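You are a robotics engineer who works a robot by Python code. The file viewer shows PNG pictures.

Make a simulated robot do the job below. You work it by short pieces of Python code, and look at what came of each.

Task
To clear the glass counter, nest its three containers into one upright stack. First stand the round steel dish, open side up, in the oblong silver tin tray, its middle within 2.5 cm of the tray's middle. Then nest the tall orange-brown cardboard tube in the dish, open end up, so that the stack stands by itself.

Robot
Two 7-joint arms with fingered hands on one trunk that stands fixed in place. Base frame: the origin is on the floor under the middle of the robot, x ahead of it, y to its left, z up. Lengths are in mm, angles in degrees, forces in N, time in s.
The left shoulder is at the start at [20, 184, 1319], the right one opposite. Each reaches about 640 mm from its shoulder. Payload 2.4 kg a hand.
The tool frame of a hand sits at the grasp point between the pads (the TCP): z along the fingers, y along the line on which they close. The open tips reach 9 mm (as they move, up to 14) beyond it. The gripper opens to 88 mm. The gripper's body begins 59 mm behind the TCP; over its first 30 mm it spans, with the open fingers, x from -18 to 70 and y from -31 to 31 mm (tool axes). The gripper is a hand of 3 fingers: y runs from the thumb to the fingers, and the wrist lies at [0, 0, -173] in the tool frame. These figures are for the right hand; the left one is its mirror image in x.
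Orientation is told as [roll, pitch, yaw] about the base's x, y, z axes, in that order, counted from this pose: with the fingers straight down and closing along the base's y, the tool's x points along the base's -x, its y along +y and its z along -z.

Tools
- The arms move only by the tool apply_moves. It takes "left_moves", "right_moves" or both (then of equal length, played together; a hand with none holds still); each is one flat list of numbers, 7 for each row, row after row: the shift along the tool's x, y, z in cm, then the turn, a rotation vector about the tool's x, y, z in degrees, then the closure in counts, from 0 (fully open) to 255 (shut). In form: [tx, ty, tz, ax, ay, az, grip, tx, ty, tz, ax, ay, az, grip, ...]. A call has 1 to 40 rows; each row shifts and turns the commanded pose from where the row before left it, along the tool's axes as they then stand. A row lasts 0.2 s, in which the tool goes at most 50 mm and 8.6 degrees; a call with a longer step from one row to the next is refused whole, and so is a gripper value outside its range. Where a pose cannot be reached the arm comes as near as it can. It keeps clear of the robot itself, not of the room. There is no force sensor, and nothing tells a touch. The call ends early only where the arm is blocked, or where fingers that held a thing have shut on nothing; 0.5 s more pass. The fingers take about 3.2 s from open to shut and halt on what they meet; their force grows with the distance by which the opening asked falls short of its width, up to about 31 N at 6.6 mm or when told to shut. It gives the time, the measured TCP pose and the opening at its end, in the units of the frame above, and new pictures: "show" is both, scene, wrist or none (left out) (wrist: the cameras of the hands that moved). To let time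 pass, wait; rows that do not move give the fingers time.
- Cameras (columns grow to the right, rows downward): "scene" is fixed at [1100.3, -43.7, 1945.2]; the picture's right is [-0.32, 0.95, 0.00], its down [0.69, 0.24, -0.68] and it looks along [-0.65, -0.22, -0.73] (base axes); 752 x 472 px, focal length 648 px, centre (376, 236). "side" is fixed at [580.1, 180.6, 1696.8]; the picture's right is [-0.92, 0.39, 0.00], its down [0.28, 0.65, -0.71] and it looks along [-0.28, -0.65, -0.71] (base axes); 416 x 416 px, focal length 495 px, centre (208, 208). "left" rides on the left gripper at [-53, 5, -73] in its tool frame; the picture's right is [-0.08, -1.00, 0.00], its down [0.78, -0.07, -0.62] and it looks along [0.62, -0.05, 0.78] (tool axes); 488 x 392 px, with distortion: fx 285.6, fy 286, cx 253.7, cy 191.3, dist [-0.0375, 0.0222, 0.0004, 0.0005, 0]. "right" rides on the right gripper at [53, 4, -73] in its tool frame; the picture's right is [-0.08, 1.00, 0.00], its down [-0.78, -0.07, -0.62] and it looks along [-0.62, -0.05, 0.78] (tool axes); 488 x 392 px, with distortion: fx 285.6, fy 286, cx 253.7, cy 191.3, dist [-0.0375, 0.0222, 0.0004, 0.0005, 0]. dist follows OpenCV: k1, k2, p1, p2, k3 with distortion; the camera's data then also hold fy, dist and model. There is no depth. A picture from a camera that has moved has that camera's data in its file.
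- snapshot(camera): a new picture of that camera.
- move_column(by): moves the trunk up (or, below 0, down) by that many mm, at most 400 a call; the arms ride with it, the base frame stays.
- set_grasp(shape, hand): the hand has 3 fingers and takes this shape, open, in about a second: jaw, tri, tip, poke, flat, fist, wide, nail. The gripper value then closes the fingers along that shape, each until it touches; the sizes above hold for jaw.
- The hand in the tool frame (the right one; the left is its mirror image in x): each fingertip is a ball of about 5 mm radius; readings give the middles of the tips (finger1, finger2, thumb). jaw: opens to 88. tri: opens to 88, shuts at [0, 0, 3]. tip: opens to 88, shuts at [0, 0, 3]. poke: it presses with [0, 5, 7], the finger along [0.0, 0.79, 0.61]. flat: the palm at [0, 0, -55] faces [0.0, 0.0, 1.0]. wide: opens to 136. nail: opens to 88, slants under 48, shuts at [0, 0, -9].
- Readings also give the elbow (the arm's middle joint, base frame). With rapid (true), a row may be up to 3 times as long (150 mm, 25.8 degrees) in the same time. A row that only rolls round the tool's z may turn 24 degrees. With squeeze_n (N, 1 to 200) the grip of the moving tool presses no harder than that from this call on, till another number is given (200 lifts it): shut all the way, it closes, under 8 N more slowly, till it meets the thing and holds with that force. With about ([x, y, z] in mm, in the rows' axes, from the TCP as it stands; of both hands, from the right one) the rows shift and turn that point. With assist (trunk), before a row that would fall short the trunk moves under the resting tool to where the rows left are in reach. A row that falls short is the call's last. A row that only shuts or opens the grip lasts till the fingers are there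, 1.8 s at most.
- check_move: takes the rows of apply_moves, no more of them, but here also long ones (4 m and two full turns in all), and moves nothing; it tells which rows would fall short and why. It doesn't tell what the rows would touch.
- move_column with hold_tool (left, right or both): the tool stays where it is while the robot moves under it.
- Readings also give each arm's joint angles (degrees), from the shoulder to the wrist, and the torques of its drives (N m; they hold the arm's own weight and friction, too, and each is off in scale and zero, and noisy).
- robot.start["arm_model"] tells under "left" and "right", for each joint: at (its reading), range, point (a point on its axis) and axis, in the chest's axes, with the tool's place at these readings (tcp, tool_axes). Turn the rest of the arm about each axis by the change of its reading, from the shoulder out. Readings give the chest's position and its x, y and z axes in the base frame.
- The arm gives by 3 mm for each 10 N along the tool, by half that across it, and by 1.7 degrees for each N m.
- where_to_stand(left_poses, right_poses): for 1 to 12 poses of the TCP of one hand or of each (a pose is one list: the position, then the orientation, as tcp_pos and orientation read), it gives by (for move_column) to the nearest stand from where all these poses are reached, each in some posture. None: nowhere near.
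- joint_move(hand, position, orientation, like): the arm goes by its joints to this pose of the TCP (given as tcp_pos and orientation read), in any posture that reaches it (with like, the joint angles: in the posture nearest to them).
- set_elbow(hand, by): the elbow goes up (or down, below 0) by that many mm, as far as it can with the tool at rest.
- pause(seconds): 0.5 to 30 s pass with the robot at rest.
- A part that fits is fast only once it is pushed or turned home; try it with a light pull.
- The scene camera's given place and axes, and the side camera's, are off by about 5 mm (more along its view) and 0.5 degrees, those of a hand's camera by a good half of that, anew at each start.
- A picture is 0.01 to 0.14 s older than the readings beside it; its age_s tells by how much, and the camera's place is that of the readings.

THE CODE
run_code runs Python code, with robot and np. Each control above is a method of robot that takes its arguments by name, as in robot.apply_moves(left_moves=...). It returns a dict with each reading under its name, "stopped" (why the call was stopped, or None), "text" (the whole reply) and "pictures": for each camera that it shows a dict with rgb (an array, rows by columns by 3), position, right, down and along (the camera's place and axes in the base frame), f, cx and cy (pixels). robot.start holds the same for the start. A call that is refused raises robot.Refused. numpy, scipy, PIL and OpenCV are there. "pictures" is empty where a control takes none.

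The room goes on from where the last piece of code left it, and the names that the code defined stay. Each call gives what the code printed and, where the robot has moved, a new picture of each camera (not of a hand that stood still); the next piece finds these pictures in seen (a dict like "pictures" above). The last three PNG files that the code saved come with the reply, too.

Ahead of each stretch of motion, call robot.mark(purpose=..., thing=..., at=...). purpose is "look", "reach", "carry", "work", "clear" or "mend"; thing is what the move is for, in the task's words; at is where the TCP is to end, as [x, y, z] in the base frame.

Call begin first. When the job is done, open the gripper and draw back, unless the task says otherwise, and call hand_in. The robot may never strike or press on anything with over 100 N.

Request:
begin()

```text
The code runs in /workdir/runs/start0.
time_s: 0.0
left_tcp_pos: [273.3, -45.3, 1203.9]
left_orientation: [0.1, 0.0, 0.2]
left_grip_width: 87.8
left_shape: jaw
left_fingertips: [[-7.6, 49.0, 2.9], [8.0, 48.3, 2.8], [-0.9, -50.5, 2.6]]
left_joint angles: [116.2, 2.8, 76.5, 96.5, 115.4, 76.3, -2.6]
left_joint torques: [5.4, 0.89, 1.5, -1.03, 0.06, 0.05, 0.04]
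left_elbow: [237.7, 170.4, 1420.3]
right_tcp_pos: [108.6, -451.2, 1249.8]
right_orientation: [0.1, -0.1, 0.0]
right_grip_width: 88.2
right_shape: jaw
right_fingertips: [[8.8, 49.5, 4.1], [-7.9, 48.8, 3.6], [0.5, -50.3, 2.9]]
right_joint angles: [129.4, 10.2, -95.7, 112.3, -125.9, 74.4, -29.4]
right_joint torques: [3.75, -2.8, -2.91, -1.74, -0.05, 0.01, 0.04]
right_elbow: [197.5, -251.2, 1469.0]
trunk travel left (down, up): [-532.0, 298.0]
chest position: [-0.4, -0.7, 1319.6]
chest axes: [[1.0, 0.0004, -0.0002], [-0.0004, 1.0, 0.0001], [0.0002, -0.0001, 1.0]]
at 0 s; pictures: scene, right, left, side
```

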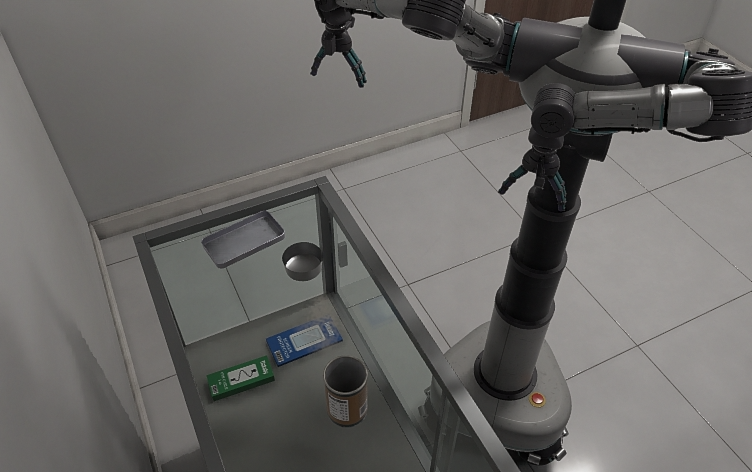

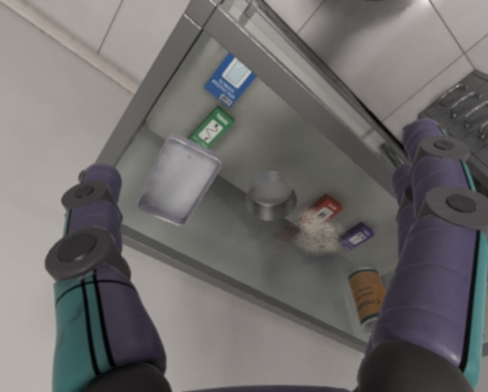

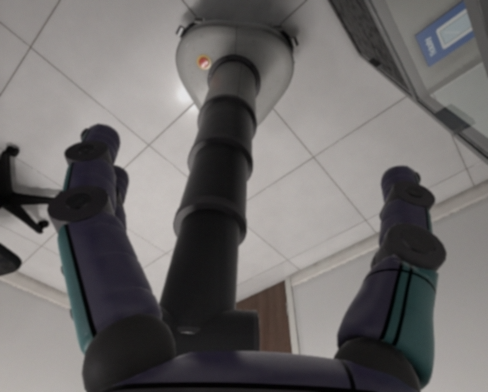

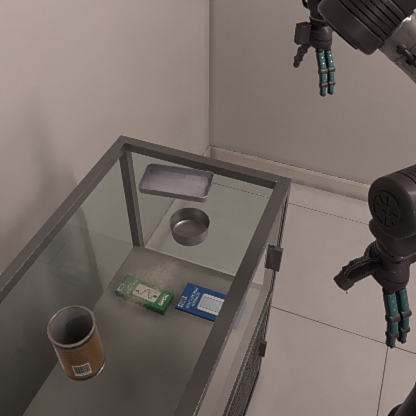

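```python
import numpy as np, cv2, json
from PIL import Image
P0=robot.start['pictures']
for k,v in P0.items():
    print(k,{a:(b if a!='rgb' else b.shape) for a,b in v.items()})
print(json.dumps(robot.start['arm_model'],default=str))
def crop(p,box,s,name):
    im=Image.fromarray(p['rgb'] if isinstance(p,dict) else p).crop(box)
    im=im.resize((im.width*s,im.height*s),Image.BICUBIC); im.save(name)
crop(P0['scene'],(190,195,350,295),7,'a.png')
crop(P0['side'],(125,150,235,260),9,'b.png')
crop(P0['right'],(125,120,315,240),6,'c.png')
```

```text
scene {'position': array([1100.3,  -43.7, 1945.2]), 'right': array([-0.3226,  0.9465,  0.    ]), 'down': array([ 0.6914,  0.2356, -0.6829]), 'along': array([-0.6464, -0.2203, -0.7305]), 'f': 648.4, 'cx': 376.0, 'cy': 236.0, 'age_s': 0.062, 'rgb': (472, 752, 3)}
right {'position': array([  55.3, -447.9, 1322.5]), 'right': array([8.560e-02, 9.963e-01, 1.000e-04]), 'down': array([ 0.7811, -0.0672,  0.6209]), 'along': array([ 0.6186, -0.0531, -0.784 ]), 'f': 285.6, 'cx': 253.7, 'cy': 191.3, 'fy': 286.0, 'dist': array([-0.0375,  0.0222,  0.0004,  0.0005,  0.    ]), 'model': 'radial', 'age_s': 0.044, 'rgb': (392, 488, 3)}
left {'position': array([ 325.9,  -40.7, 1278.4]), 'right': array([ 8.650e-02, -9.962e-01, -8.000e-04]), 'down': array([-0.7807, -0.0682,  0.6212]), 'along': array([-0.6189, -0.0531, -0.7836]), 'f': 285.6, 'cx': 253.7, 'cy': 191.3, 'fy': 286.0, 'dist': array([-0.0375,  0.0222,  0.0004,  0.0005,  0.    ]), 'model': 'radial', 'age_s': 0.037, 'rgb': (392, 488, 3)}
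side {'position': array([ 580.1,  180.6, 1696.8]), 'right': array([-0.9193,  0.3935,  0.    ]), 'down': array([ 0.2777,  0.6488, -0.7085]), 'along': array([-0.2788, -0.6513, -0.7057]), 'f': 495.1, 'cx': 208.0, 'cy': 208.0, 'age_s': 0.114, 'rgb': (416, 416, 3)}
{"left": {"at": [116.17, 2.84, 76.5, 96.49, 115.36, 76.3, -2.56], "range": [[-66.0, 170.0], [-23.0, 147.0], [-147.0, 147.0], [2.0, 144.0], [-164.0, 164.0], [-115.0, 115.0], [-172.0, 172.0]], "point": [[19.7, 123.4, 0.2], [19.7, 184.5, 0.2], [84.0, 188.1, 31.8], [237.9, 170.9, 100.7], [264.8, 100.8, 94.9], [271.4, -45.0, 59.3], [271.4, -45.0, 4.3]], "axis": [[0.0, -1.0, 0.0001], [-0.4412, 0.0001, 0.8974], [-0.8963, -0.0496, -0.4406], [0.4186, 0.2331, -0.8778], [-0.044, 0.9706, 0.2368], [0.999, 0.0452, 0.0005], [-0.0005, 0.0001, 1.0]], "slides": [false, false, false, false, false, false, false], "tcp": [271.5, -45.0, -113.8], "tool_axes": [[-1.0, -0.0005, -0.0005], [-0.0005, 1.0, -0.0001], [0.0005, -0.0001, -1.0]]}, "right": {"at": [129.36, 10.22, -95.68, 112.3, -125.85, 74.36, -29.42], "range": [[-66.0, 170.0], [-23.0, 147.0], [-147.0, 147.0], [2.0, 144.0], [-164.0, 164.0], [-115.0, 115.0], [-172.0, 172.0]], "point": [[19.7, -123.0, 0.3], [19.7, -184.1, 0.3], [74.3, -196.9, 45.1], [196.5, -252.2, 148.7], [179.5, -325.5, 144.4], [108.5, -451.5, 103.9], [108.5, -451.5, 48.9]], "axis": [[0.0, -1.0, 0.0001], [0.6343, -0.0001, -0.7731], [0.7608, -0.1773, 0.6243], [0.6177, -0.0975, -0.7804], [-0.4729, -0.8388, -0.2696], [0.8711, -0.4912, 0.0002], [0.0002, -0.0001, -1.0]], "slides": [false, false, false, false, false, false, false], "tcp": [108.5, -451.5, -69.2], "tool_axes": [[-1.0, -0.0001, -0.0002], [-0.0001, 1.0, -0.0001], [0.0002, -0.0001, -1.0]]}}
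at 0 s; pictures: a.png, b.png, c.png
```

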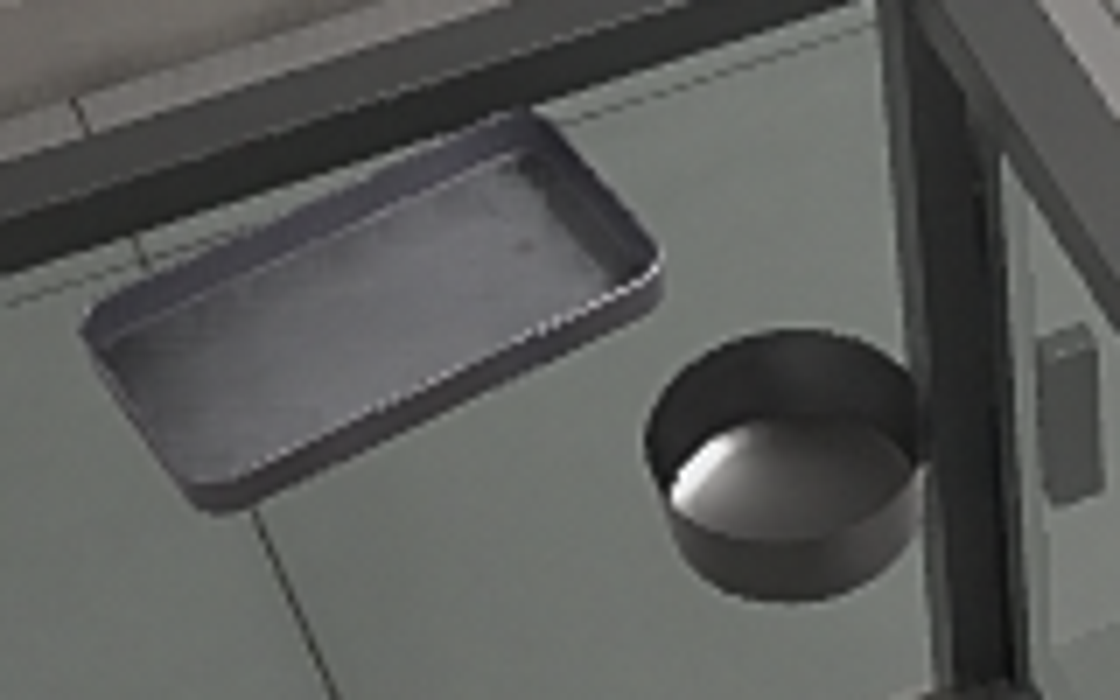

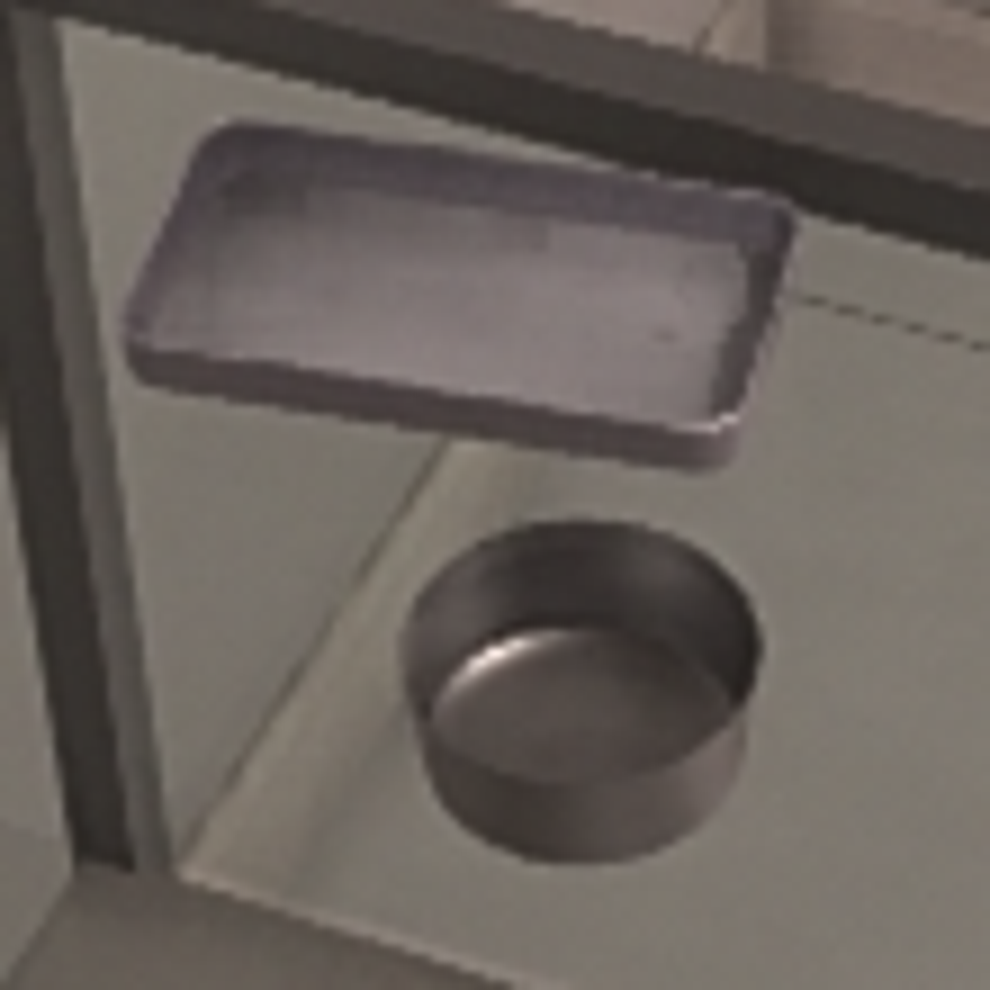

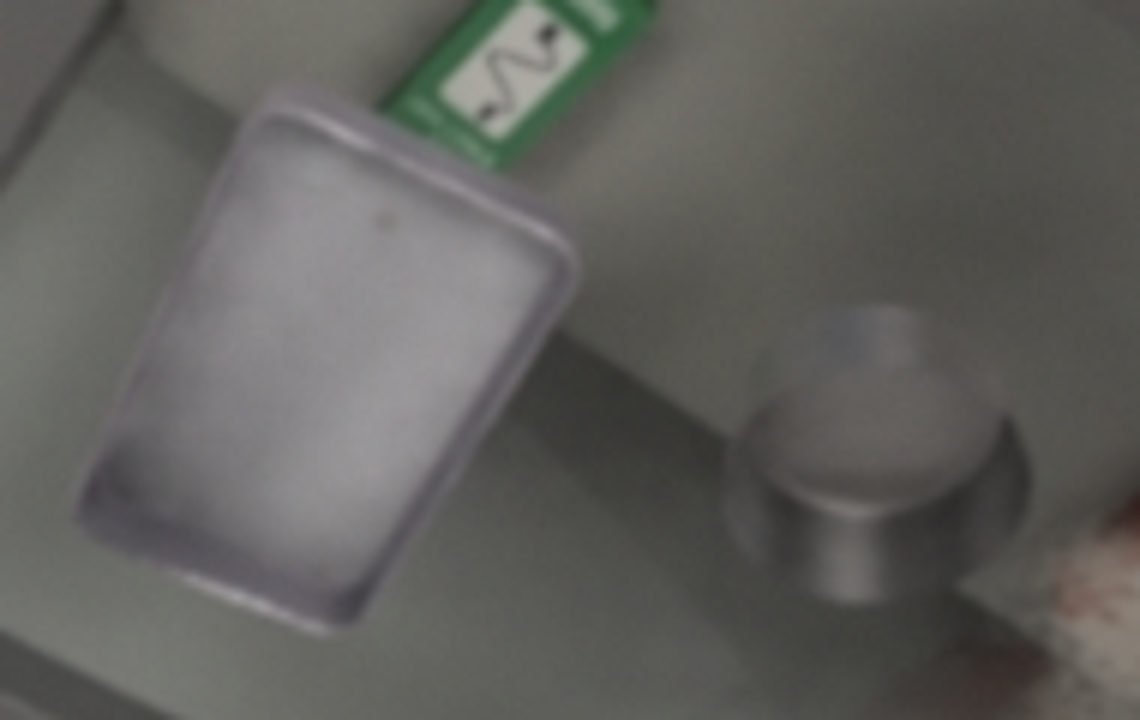

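```python
crop(P0['scene'],(305,345,385,435),10,'a.png')
crop(P0['side'],(35,295,125,390),10,'b.png')
crop(P0['right'],(325,255,405,345),10,'c.png')
```

```text
at 0 s; pictures: a.png, b.png, c.png
```

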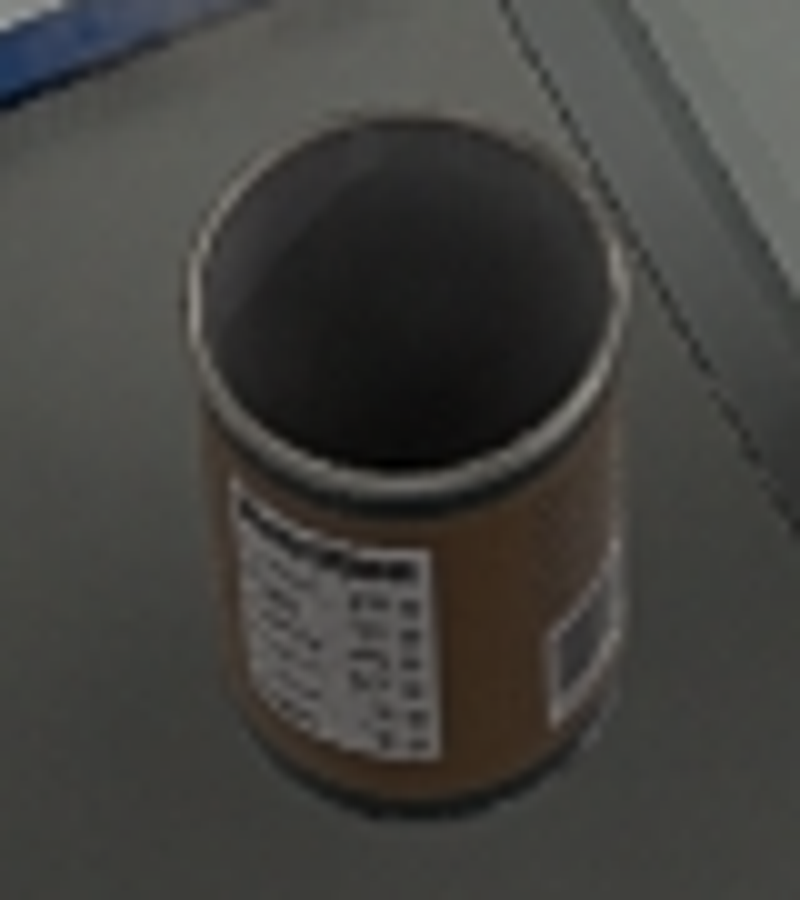

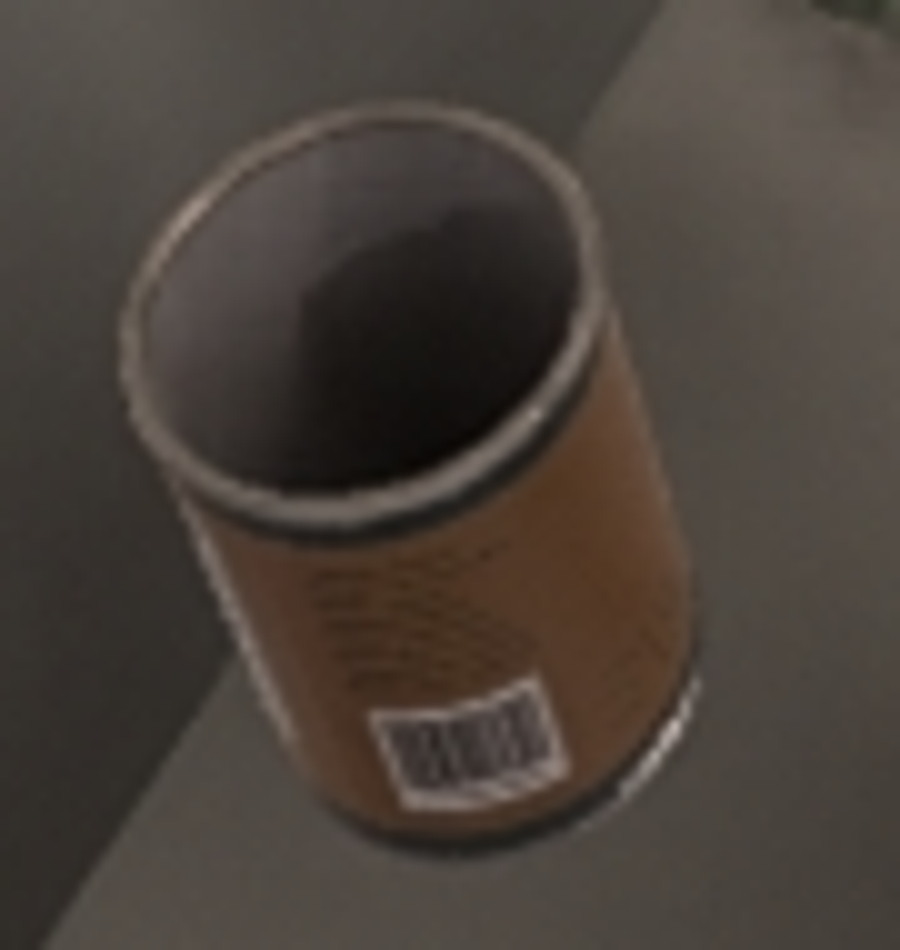

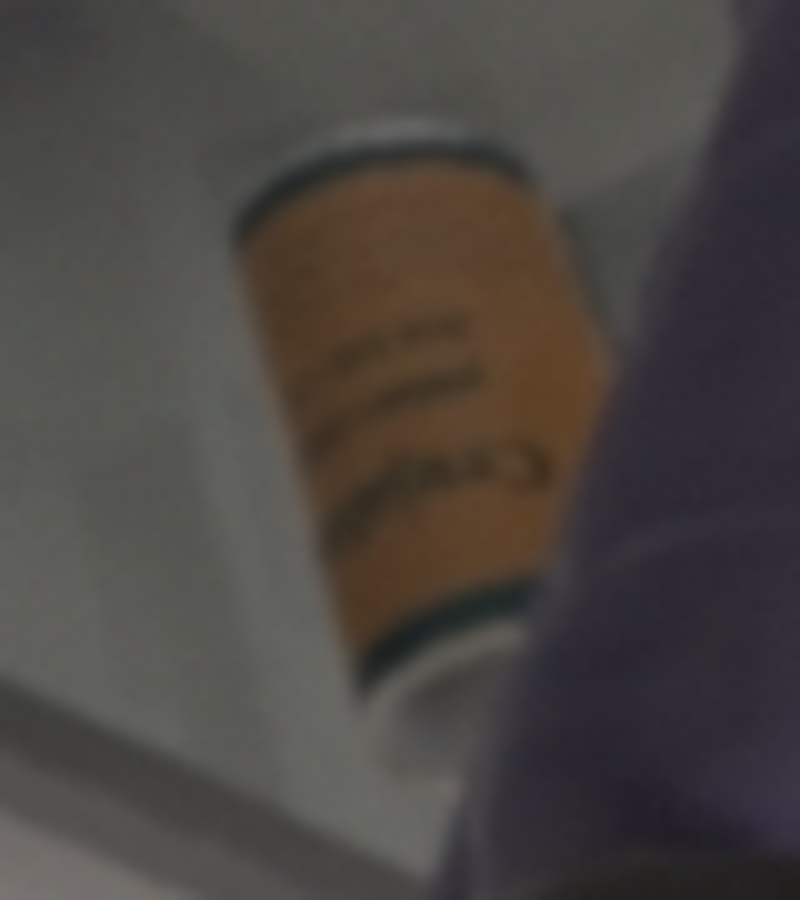

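```python
from scipy.optimize import least_squares
from scipy.spatial.transform import Rotation as Rot
def proj(p,X):
    X=np.atleast_2d(X).astype(float)-p['position']
    x=X@p['right']/(X@p['along']); y=X@p['down']/(X@p['along'])
    if 'dist' in p:
        k1,k2,p1,p2,k3=p['dist']; r2=x*x+y*y; d=1+k1*r2+k2*r2*r2+k3*r2**3
        x,y=x*d+2*p1*x*y+p2*(r2+2*x*x), y*d+p1*(r2+2*y*y)+2*p2*x*y
    return np.stack([p['cx']+p['f']*x,p['cy']+p.get('fy',p['f'])*y],1)
def ray(p,uv):
    x=(uv[0]-p['cx'])/p['f']; y=(uv[1]-p['cy'])/p.get('fy',p['f'])
    if 'dist' in p:
        x,y=cv2.undistortPoints(np.array([[[x,y]]],float),np.eye(3),np.array(p['dist']))[0,0]
    d=p['along']+x*p['right']+y*p['down']; return d/np.linalg.norm(d)
def onz(p,uv,z):
    d=ray(p,uv); return p['position']+d*(z-p['position'][2])/d[2]
def tri(obs):
    A=np.zeros((3,3));b=np.zeros(3)
    for p,uv in obs:
        d=ray(p,uv);M=np.eye(3)-np.outer(d,d);A+=M;b+=M@p['position']
    X=np.linalg.solve(A,b)
    return X,[np.round(proj(p,X)[0]-uv,1) for p,uv in obs]
def cv(pts,o,s): return np.array(pts,float)/s+np.array(o)
S,D,R_,L_=P0['scene'],P0['side'],P0['right'],P0['left']
np.set_printoptions(precision=1,suppress=True)
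print('spot',tri([(S,cv((524,246),(190,195),7)),(D,cv((667,334),(125,150),9)),(R_,cv((386,219),(125,120),6))]))
print('spot2',tri([(S,cv((524,246),(190,195),7)),(R_,cv((386,219),(125,120),6))]))
print('spot3',tri([(D,cv((667,334),(125,150),9)),(R_,cv((386,219),(125,120),6))]))
def circ_res(p,pts,c,z,r):
    t=np.linspace(0,2*np.pi,720)
    uv=proj(p,np.stack([c[0]+r*np.cos(t),c[1]+r*np.sin(t),np.full_like(t,z)],1)).astype(np.float32)
    out=[]
    for q in pts:
        # signed distance
        a=uv[:-1].astype(float);b=uv[1:].astype(float)
        out.append(0)
    U=proj(p,np.stack([c[0]+r*np.cos(t),c[1]+r*np.sin(t),np.full_like(t,z)],1))
    a=U[:-1];e=U[1:]-a; n=np.stack([e[:,1],-e[:,0]],1); n/=np.linalg.norm(n,axis=1)[:,None]
    out=[]
    for q in pts:
        i=np.argmin(np.linalg.norm(a+e/2-q,axis=1)); out.append((q-a[i])@n[i])
    return np.array(out)
dish_top=[(S,cv([(645,440),(680,372),(740,337),(800,328),(870,350),(915,400),(920,450),(880,510),(800,540),(730,535),(670,497)],(190,195),7)),
 (D,cv([(402,650),(440,570),(510,529),(590,519),(680,541),(745,600),(764,660),(730,730),(660,772),(580,785),(490,767),(425,715)],(125,150),9)),
 (R_,cv([(724,490),(760,565),(860,603),(960,580),(1030,480),(1005,410),(880,362),(780,390)],(125,120),6))]
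dish_bot=[(S,cv([(700,575),(740,596),(790,603),(850,590),(895,558)],(190,195),7)),
 (D,cv([(450,800),(510,848),(590,864),(670,846),(730,795)],(125,150),9)),
 (R_,cv([(800,328),(880,304),(960,330)],(125,120),6))]
tube_top=[(S,cv([(190,300),(230,195),(310,130),(410,110),(520,140),(595,205),(626,290),(600,385),(520,460),(400,495),(290,465),(215,395)],(305,345),10)),
 (D,cv([(120,350),(165,240),(260,145),(400,100),(510,130),(580,195),(606,280),(570,380),(470,470),(330,520),(220,495),(145,430)],(35,295),10)),
 (R_,cv([(362,715),(420,660),(510,625)],(325,255),10))]
tube_bot=[(S,cv([(270,770),(330,808),(410,824),(500,805),(580,750)],(305,345),10)),
 (D,cv([(350,835),(450,862),(560,840),(650,780),(698,700)],(35,295),10)),
 (R_,cv([(250,190),(320,138),(410,117),(490,135)],(325,255),10))]
def fitcyl(top,bot,x0):
    def f(x):
        return np.concatenate([circ_res(p,pts,x[:2],x[2],x[3]) for p,pts in top]+[circ_res(p,pts,x[:2],x[4],x[5]) for p,pts in bot])
    r=least_squares(f,x0); return r.x,np.sqrt(np.mean(r.fun**2))
c,_=tri([(p,pts.mean(0)) for p,pts in dish_top]); print(c)
print('dish',fitcyl(dish_top,dish_bot,[c[0],c[1],c[2],45,c[2]-35,45]))
c,_=tri([(p,pts.mean(0)) for p,pts in tube_top[:2]]); print(c)
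print('tube',fitcyl(tube_top,tube_bot,[c[0],c[1],c[2],37,c[2]-110,37]))
print('corner',tri([(S,(326,177)),(D,(291,178))]),tri([(S,(133,236)),(D,(121,135))]))
```

```text
spot (array([ 277.7, -570.9,  949.7]), [array([ 1. , -0.3]), array([0.9, 1.9]), array([-3.2,  2.4])])
spot2 (array([ 277.1, -570. ,  946.3]), [array([1.7, 0.7]), array([-2.3,  0.9])])
spot3 (array([ 276.6, -568.8,  952. ]), [array([1.7, 1.6]), array([-2.3,  2.6])])
[ 347.4 -450.6  983.3]
dish (array([ 347. , -451.1,  983.8,   40. ,  956.6,   38.7]), np.float64(1.6368125720108575))
[ 610.4 -260.7 1057.8]
tube (array([ 610.6, -260.6, 1059.7,   34.2,  950.2,   34.1]), np.float64(0.8719993172447712))
corner (array([  82.2, -512.5,  956.4]), [array([-0.4, -1.8]), array([-0.7,  1.8])]) (array([ 385.8, -825.3,  954.2]), [array([-0.2, -0.7]), array([-0.2,  0.6])])
at 0 s; pictures: none, as the robot has not moved
```

```python
R0=np.diag([-1.,1,-1])
def ori2R(o): return Rot.from_euler('xyz',o,degrees=True).as_matrix()@R0
def R2ori(R): return Rot.from_matrix(R@R0.T).as_euler('xyz',degrees=True)
st=robot.start
def tips(st,h): return np.array(st[h+'_tcp_pos'])+np.array(st[h+'_fingertips'])@ori2R(st[h+'_orientation']).T
from PIL import ImageDraw
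def view(p,box,s,pts=(),lines=(),gain=1.0):
    a=np.clip(p['rgb'].astype(float)*gain,0,255).astype(np.uint8)
    im=Image.fromarray(a).crop(box); im=im.resize((im.width*s,im.height*s),Image.BICUBIC)
    d=ImageDraw.Draw(im)
    for X in pts:
        u,v=(proj(p,X)[0]-box[:2])*s; d.ellipse((u-3,v-3,u+3,v+3),outline='red')
    for Ln in lines:
        U=(proj(p,Ln)-box[:2])*s; d.line([tuple(u) for u in U],fill='yellow')
    return im
def tile(ims,name):
    W=sum(i.width for i in ims);H=max(i.height for i in ims)
    o=Image.new('RGB',(W,H));x=0
    for i in ims:o.paste(i,(x,0));x+=i.width
    o.save(name)
TR,TL=tips(st,'right'),tips(st,'left')
tile([view(S,(300,40,380,100),8,TR,gain=1.5),view(S,(490,160,580,220),8,TL,gain=1.5)],'a.png')
tile([view(D,(280,40,350,110),8,TR,gain=1.5),view(D,(325,260,416,360),8,TL,gain=1.5)],'b.png')
view(R_,(0,0,488,392),3,TR,gain=1.3).save('c.png')
print(proj(S,TR),proj(S,TL),proj(D,TR),proj(D,TL),proj(R_,TR))
```

```text
[[367.6  79.5]
 [364.3  83.9]
 [317.4  71.9]] [[564.7 207.1]
 [565.5 200.7]
 [505.3 191.2]] [[334.5  93.9]
 [325.8  95.5]
 [299.7  66.8]] [[393.6 346.4]
 [404.6 340.8]
 [346.7 278. ]] [[419.  138.3]
 [404.2 183.7]
 [107.9 184.9]]
at 0 s; pictures: a.png, b.png, c.png
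```

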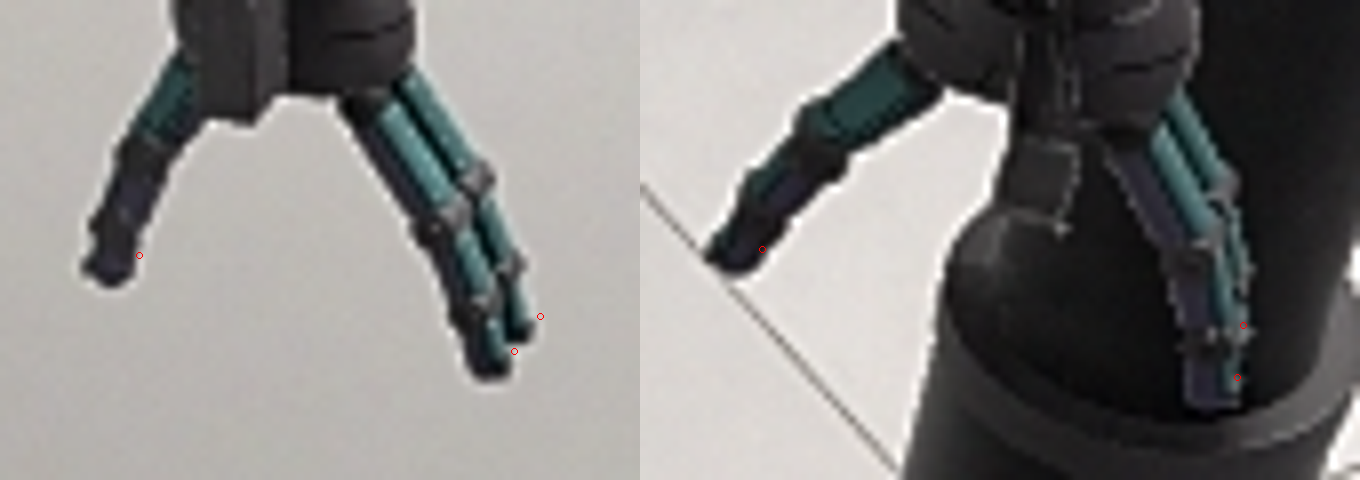

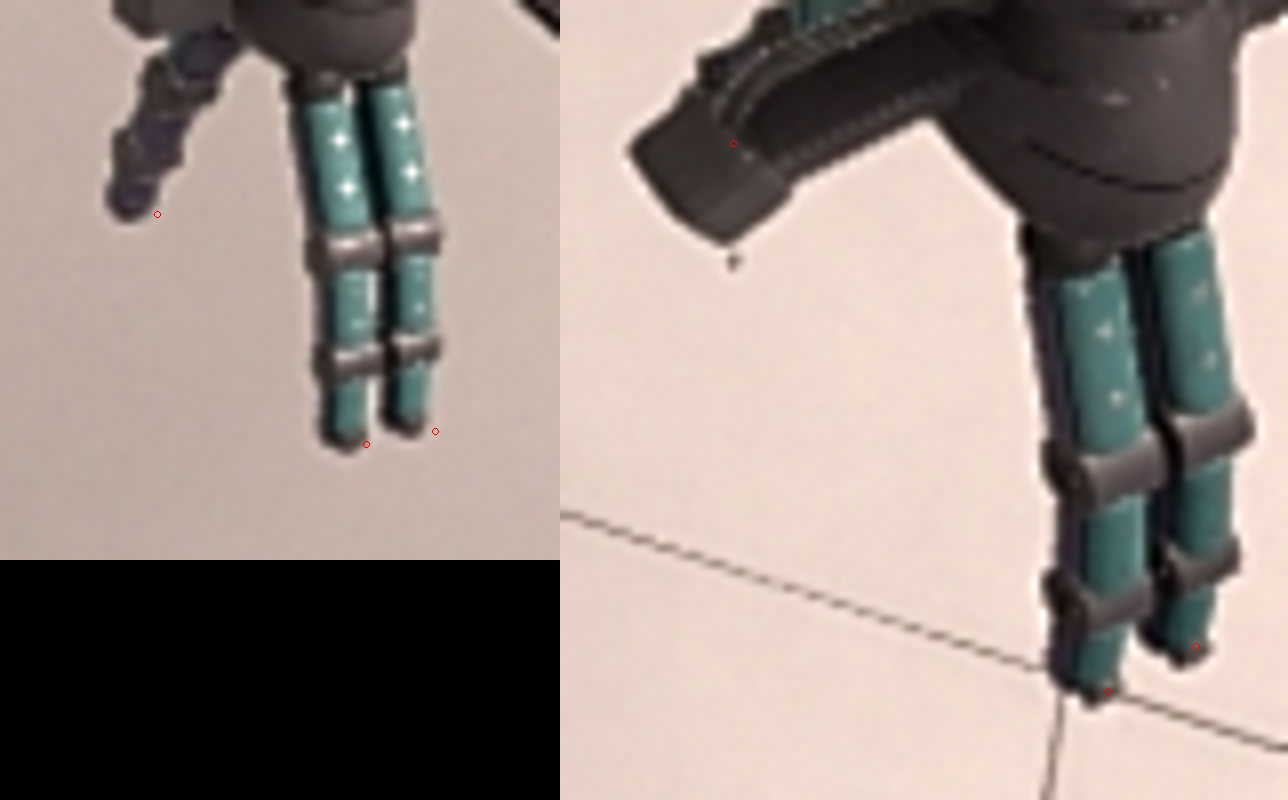

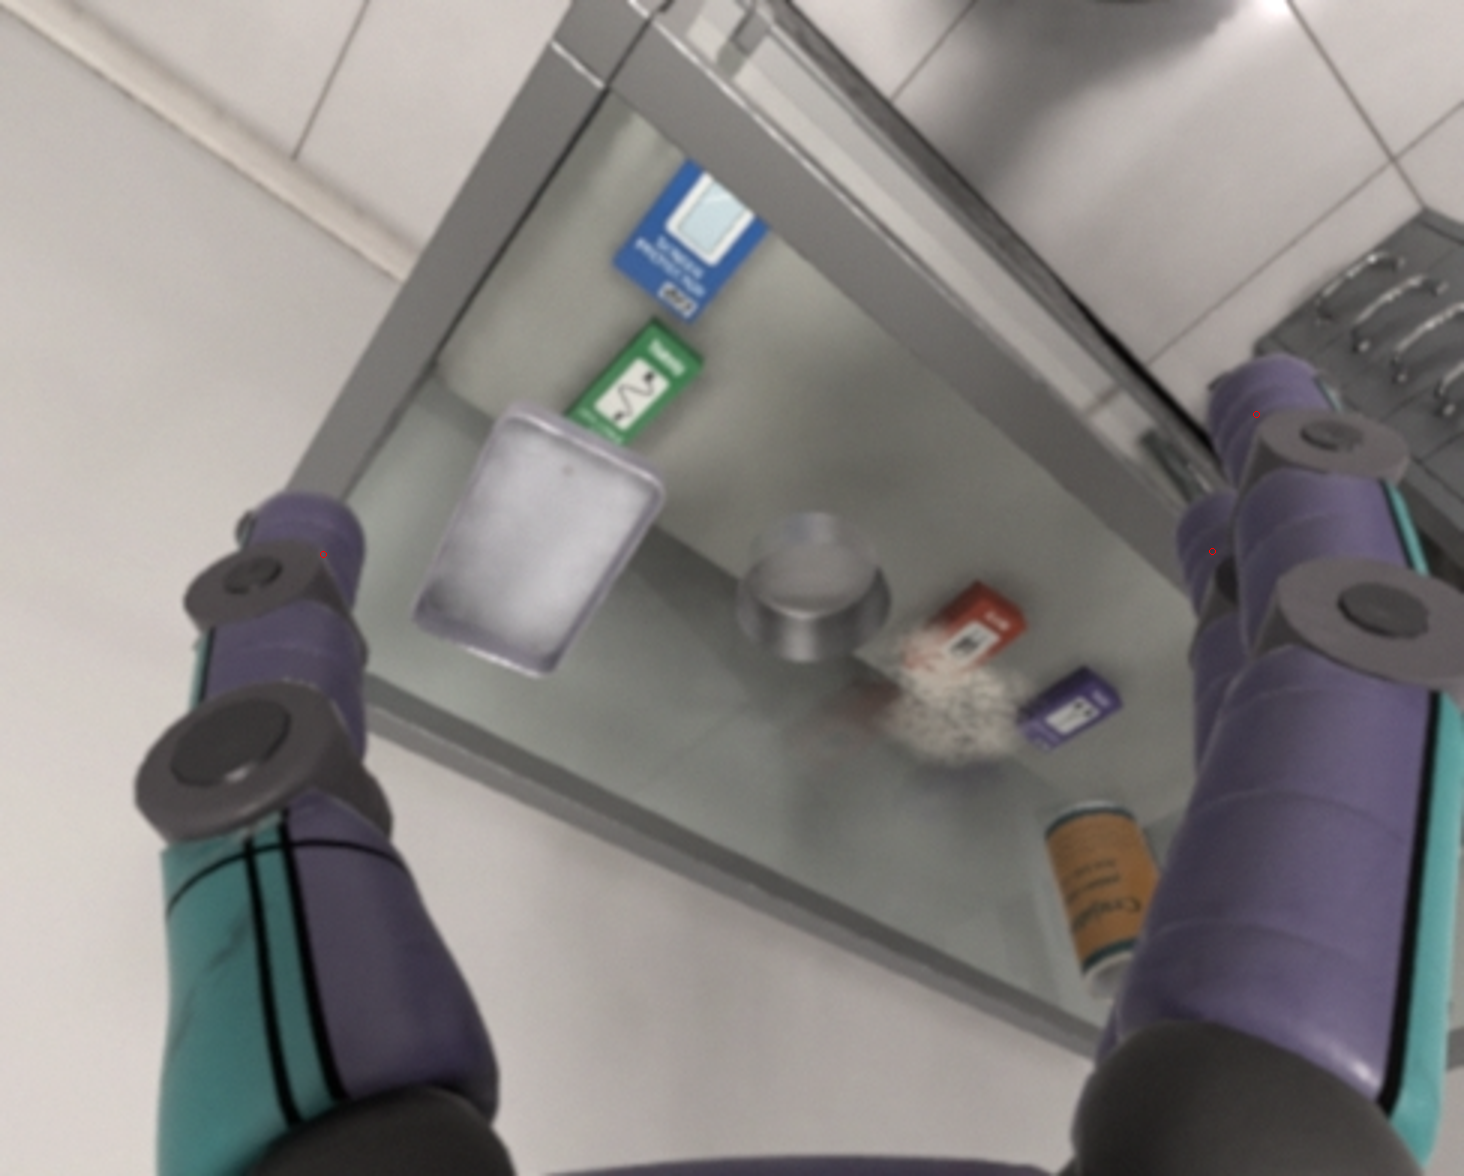

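```python
view(S,(200,310,350,410),8,gain=1.4).save('a.png')
view(D,(105,265,235,330),9,gain=1.4).save('b.png')
view(R_,(175,0,275,155),7,gain=1.2).save('c.png')
```

```text
at 0 s; pictures: a.png, b.png, c.png
```

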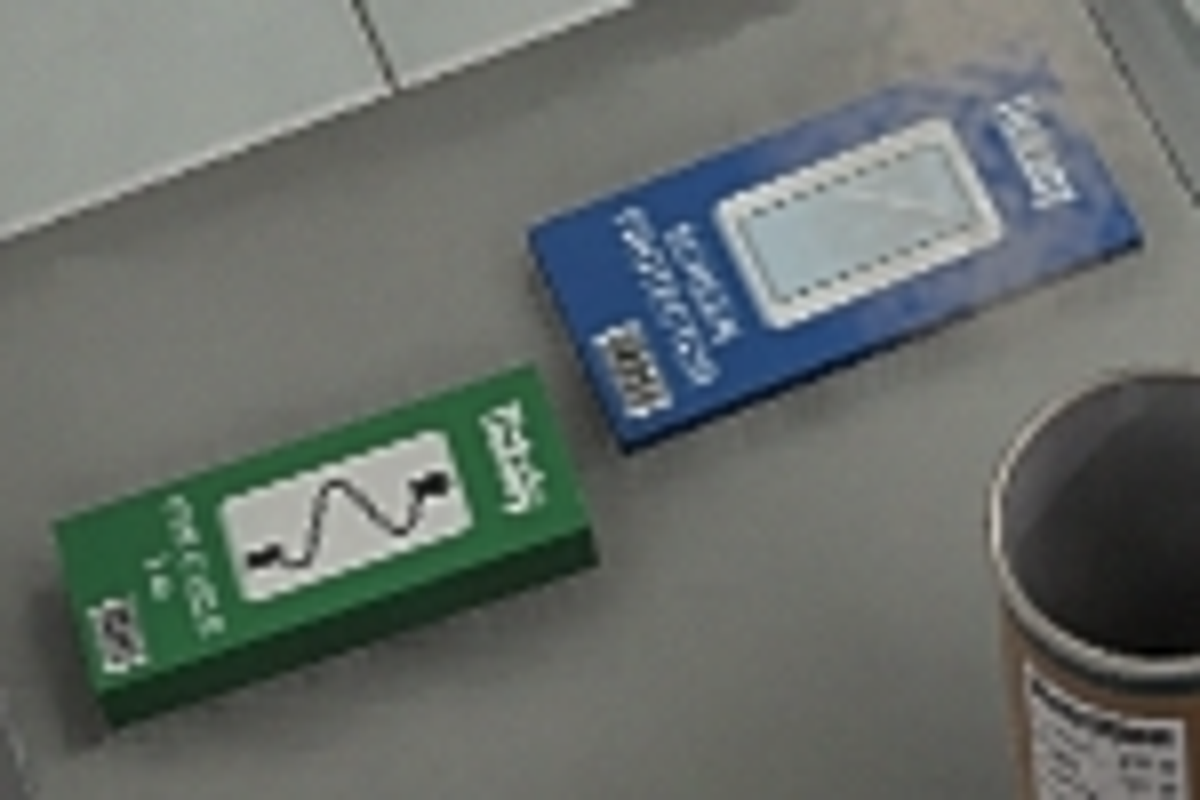

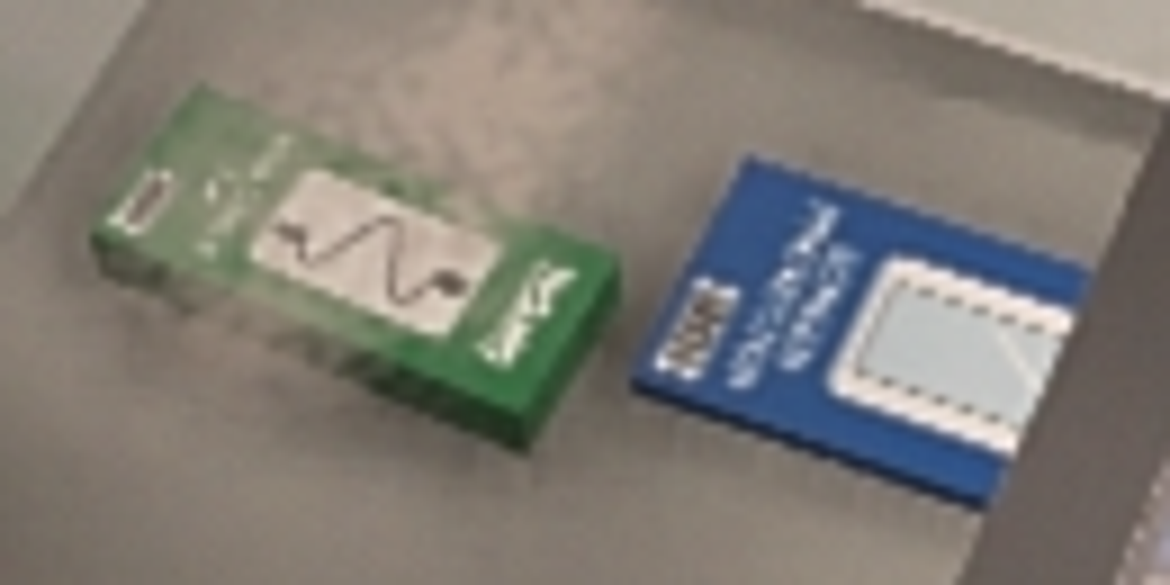

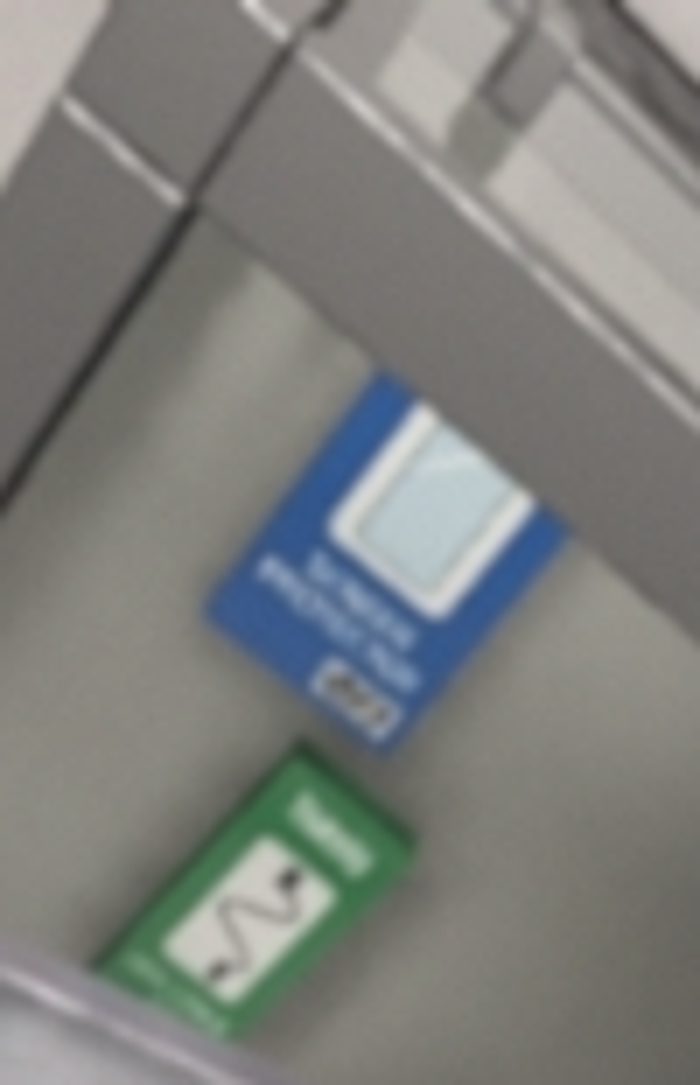

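```python
for k in P0: P0[k]['name']=k
def adj(p,e):
    B=np.stack([p['right'],p['down'],p['along']],1)
    B2=B@Rot.from_rotvec(np.radians(e[3:6])).as_matrix()
    q=dict(p); q['position']=p['position']+B@e[:3]; q['right'],q['down'],q['along']=B2.T; return q
oS,oD,oR=((200,310),8),((105,265),9),((175,0),7)
marks=[[(S,cv(a,*oS)),(D,cv(b,*oD)),(R_,cv(c,*oR))] for a,b,c in [((432,485),(449,282),(291,879)),((262,556),(289,233),(220,972)),((630,370),(697,330),(356,699)),((527,231),(748,153),(204,613)),((622,440),(630,378),(385,760))]]
marks.append([(S,cv((524,246),(190,195),7)),(D,cv((667,334),(125,150),9)),(R_,cv((386,219),(125,120),6))])
marks.append([(S,cv((116,636),*oS)),(D,cv((144,202),*oD))])
known=[(S,TR[0],cv((517,328),(300,40),8)),(S,TR[1],cv((490,364),(300,40),8)),(S,TR[2],cv((113,268),(300,40),8)),
 (S,TL[2],cv((738-640,257),(490,160),8)),(S,TL[0],cv((1210-640,390),(490,160),8)),
 (D,TR[0],cv((405,419),(280,40),8)),(D,TR[1],cv((341,432),(280,40),8)),(D,TR[2],cv((131,201),(280,40),8)),
 (D,TL[0],cv((1080-560,672),(325,260),8)),(D,TL[1],cv((1170-560,630),(325,260),8))]
tray_top=[(S,cv([(80,330),(110,293),(200,250),(320,193),(440,135),(520,105),(570,140),(620,200),(662,260),(620,295),(500,352),(380,410),(260,468),(205,484),(160,445),(115,385)],(190,195),7)),
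 (D,cv([(250,118),(400,138),(550,163),(700,187),(780,198),(797,225),(775,310),(750,385),(715,427),(600,415),(450,391),(300,367),(170,347),(124,325),(160,240),(200,155)],(125,150),9)),
 (R_,cv([(275,112),(350,143),(450,190),(540,232),(578,268),(520,368),(440,500),(375,605),(330,632),(250,604),(150,562),(76,515),(120,400),(180,265),(228,160)],(125,120),6))]
tray_bot=[(S,cv([(220,516),(300,483),(420,425),(540,367),(630,323)],(190,195),7)),(D,cv([(170,388),(300,409),(450,434),(600,459),(700,473)],(125,150),9)),(R_,cv([(300,85),(380,115),(480,163)],(125,120),6))]
def rrect(c,z,L,W,r,a):
    pts=[]
    for k,(sx,sy) in enumerate([(1,1),(-1,1),(-1,-1),(1,-1)]):
        t=np.linspace(0,np.pi/2,12)+k*np.pi/2
        pts+=list(np.stack([sx*(L/2-r)+r*np.cos(t),sy*(W/2-r)+r*np.sin(t)],1))
    pts=np.array(pts+[pts[0]]); a=np.radians(a)
    pts=pts@np.array([[np.cos(a),np.sin(a)],[-np.sin(a),np.cos(a)]])+c
    return np.c_[pts,np.full(len(pts),z)]
def circle(c,z,r,n=91):
    t=np.linspace(0,2*np.pi,n); return np.stack([c[0]+r*np.cos(t),c[1]+r*np.sin(t),np.full_like(t,z)],1)
def curve_res(p,pts,C):
    U=proj(p,C);a=U[:-1];e=U[1:]-a;l2=(e**2).sum(1)+1e-12
    d=pts[:,None]-a[None];t=np.clip((d*e).sum(2)/l2,0,1);v=d-t[...,None]*e
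    dist=np.linalg.norm(v,axis=2);i=dist.argmin(1);k=np.arange(len(pts))
    return dist[k,i]*np.sign(v[k,i,0]*e[i,1]-v[k,i,1]*e[i,0])
names=['scene','side','right']
def shapes(g):
    z0=g[0]
    return dict(dish_top=circle(g[1:3],z0+g[3],g[4]),dish_bot=circle(g[1:3],z0,g[5]),tube_top=circle(g[6:8],z0+g[8],g[9]),tube_bot=circle(g[6:8],z0,g[9]),
      tray_top=rrect(g[10:12],z0+g[12],g[13],g[14],g[15],g[16]),tray_bot=rrect(g[10:12],z0,g[13]-g[17],g[14]-g[17],g[15],g[16]))
curves=dict(dish_top=dish_top,dish_bot=dish_bot,tube_top=tube_top,tube_bot=tube_bot,tray_top=tray_top,tray_bot=tray_bot)
sig=np.array([4,4,7,.4,.4,.4]*2+[2.5,2.5,4,.3,.3,.3])
def bundle(g0,e0=np.zeros(18)):
    M0=np.concatenate([tri(m)[0] for m in marks]); ng=len(g0)
    def f(x):
        E=dict(zip(names,x[:18].reshape(3,6))); g=x[18:18+ng]; M=x[18+ng:].reshape(-1,3)
        cache={}
        def A(p):
            if id(p) not in cache: cache[id(p)]=adj(p,E[p['name']])
            return cache[id(p)]
        r=[x[:18]/sig]
        for m,X in zip(marks,M):
            for p,uv in m: r.append((proj(A(p),X)[0]-uv)/0.5)
        for p,X,uv in known: r.append((proj(A(p),X)[0]-uv)/1.0)
        sh=shapes(g)
        for k in curves:
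            for p,pts in curves[k]: r.append(curve_res(A(p),pts,sh[k])/0.6)
        return np.concatenate(r)
    r=least_squares(f,np.r_[e0,g0,M0],loss='soft_l1')
    sd=np.sqrt(np.diag(np.linalg.inv(r.jac.T@r.jac)))
    return dict(zip(names,r.x[:18].reshape(3,6))),r.x[18:18+ng],sd[18:18+ng],np.sqrt(np.mean(r.fun**2))
E,g,sd,rms=bundle([950,347,-451,34,40,39,610,-260,110,34,320,-595,18,160,95,10,-30,2])
np.set_printoptions(precision=2,suppress=True)
print(E);print(g);print(sd);print(rms)
def C(p,n=None): return adj(p,E[n or p['name']])
sh=list(shapes(g).values())
view(C(S),(190,195,350,295),7,lines=sh).save('a.png')
view(C(D),(125,150,235,260),9,lines=sh).save('b.png')
view(C(R_),(125,120,400,350),5,lines=sh).save('c.png')
```

```text
{'scene': array([-1.07, -0.73,  0.65,  0.11,  0.33,  0.04]), 'side': array([ 0.38, -1.28, -1.35, -0.28,  0.28,  0.08]), 'right': array([-0.89, -0.37,  2.29, -0.17, -0.17, -0.09])}
[ 951.42  344.57 -448.01   33.58   39.75   34.14  607.04 -257.28  107.86
   34.32  317.54 -593.66   15.96  155.19   86.64   11.53  -35.86    1.86]
[2.62 1.46 1.59 1.16 0.3  0.75 1.41 1.47 0.96 0.26 1.62 2.02 1.3  0.96
 0.74 1.39 0.38 1.92]
0.4860734996416077
at 0 s; pictures: a.png, b.png, c.png
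```

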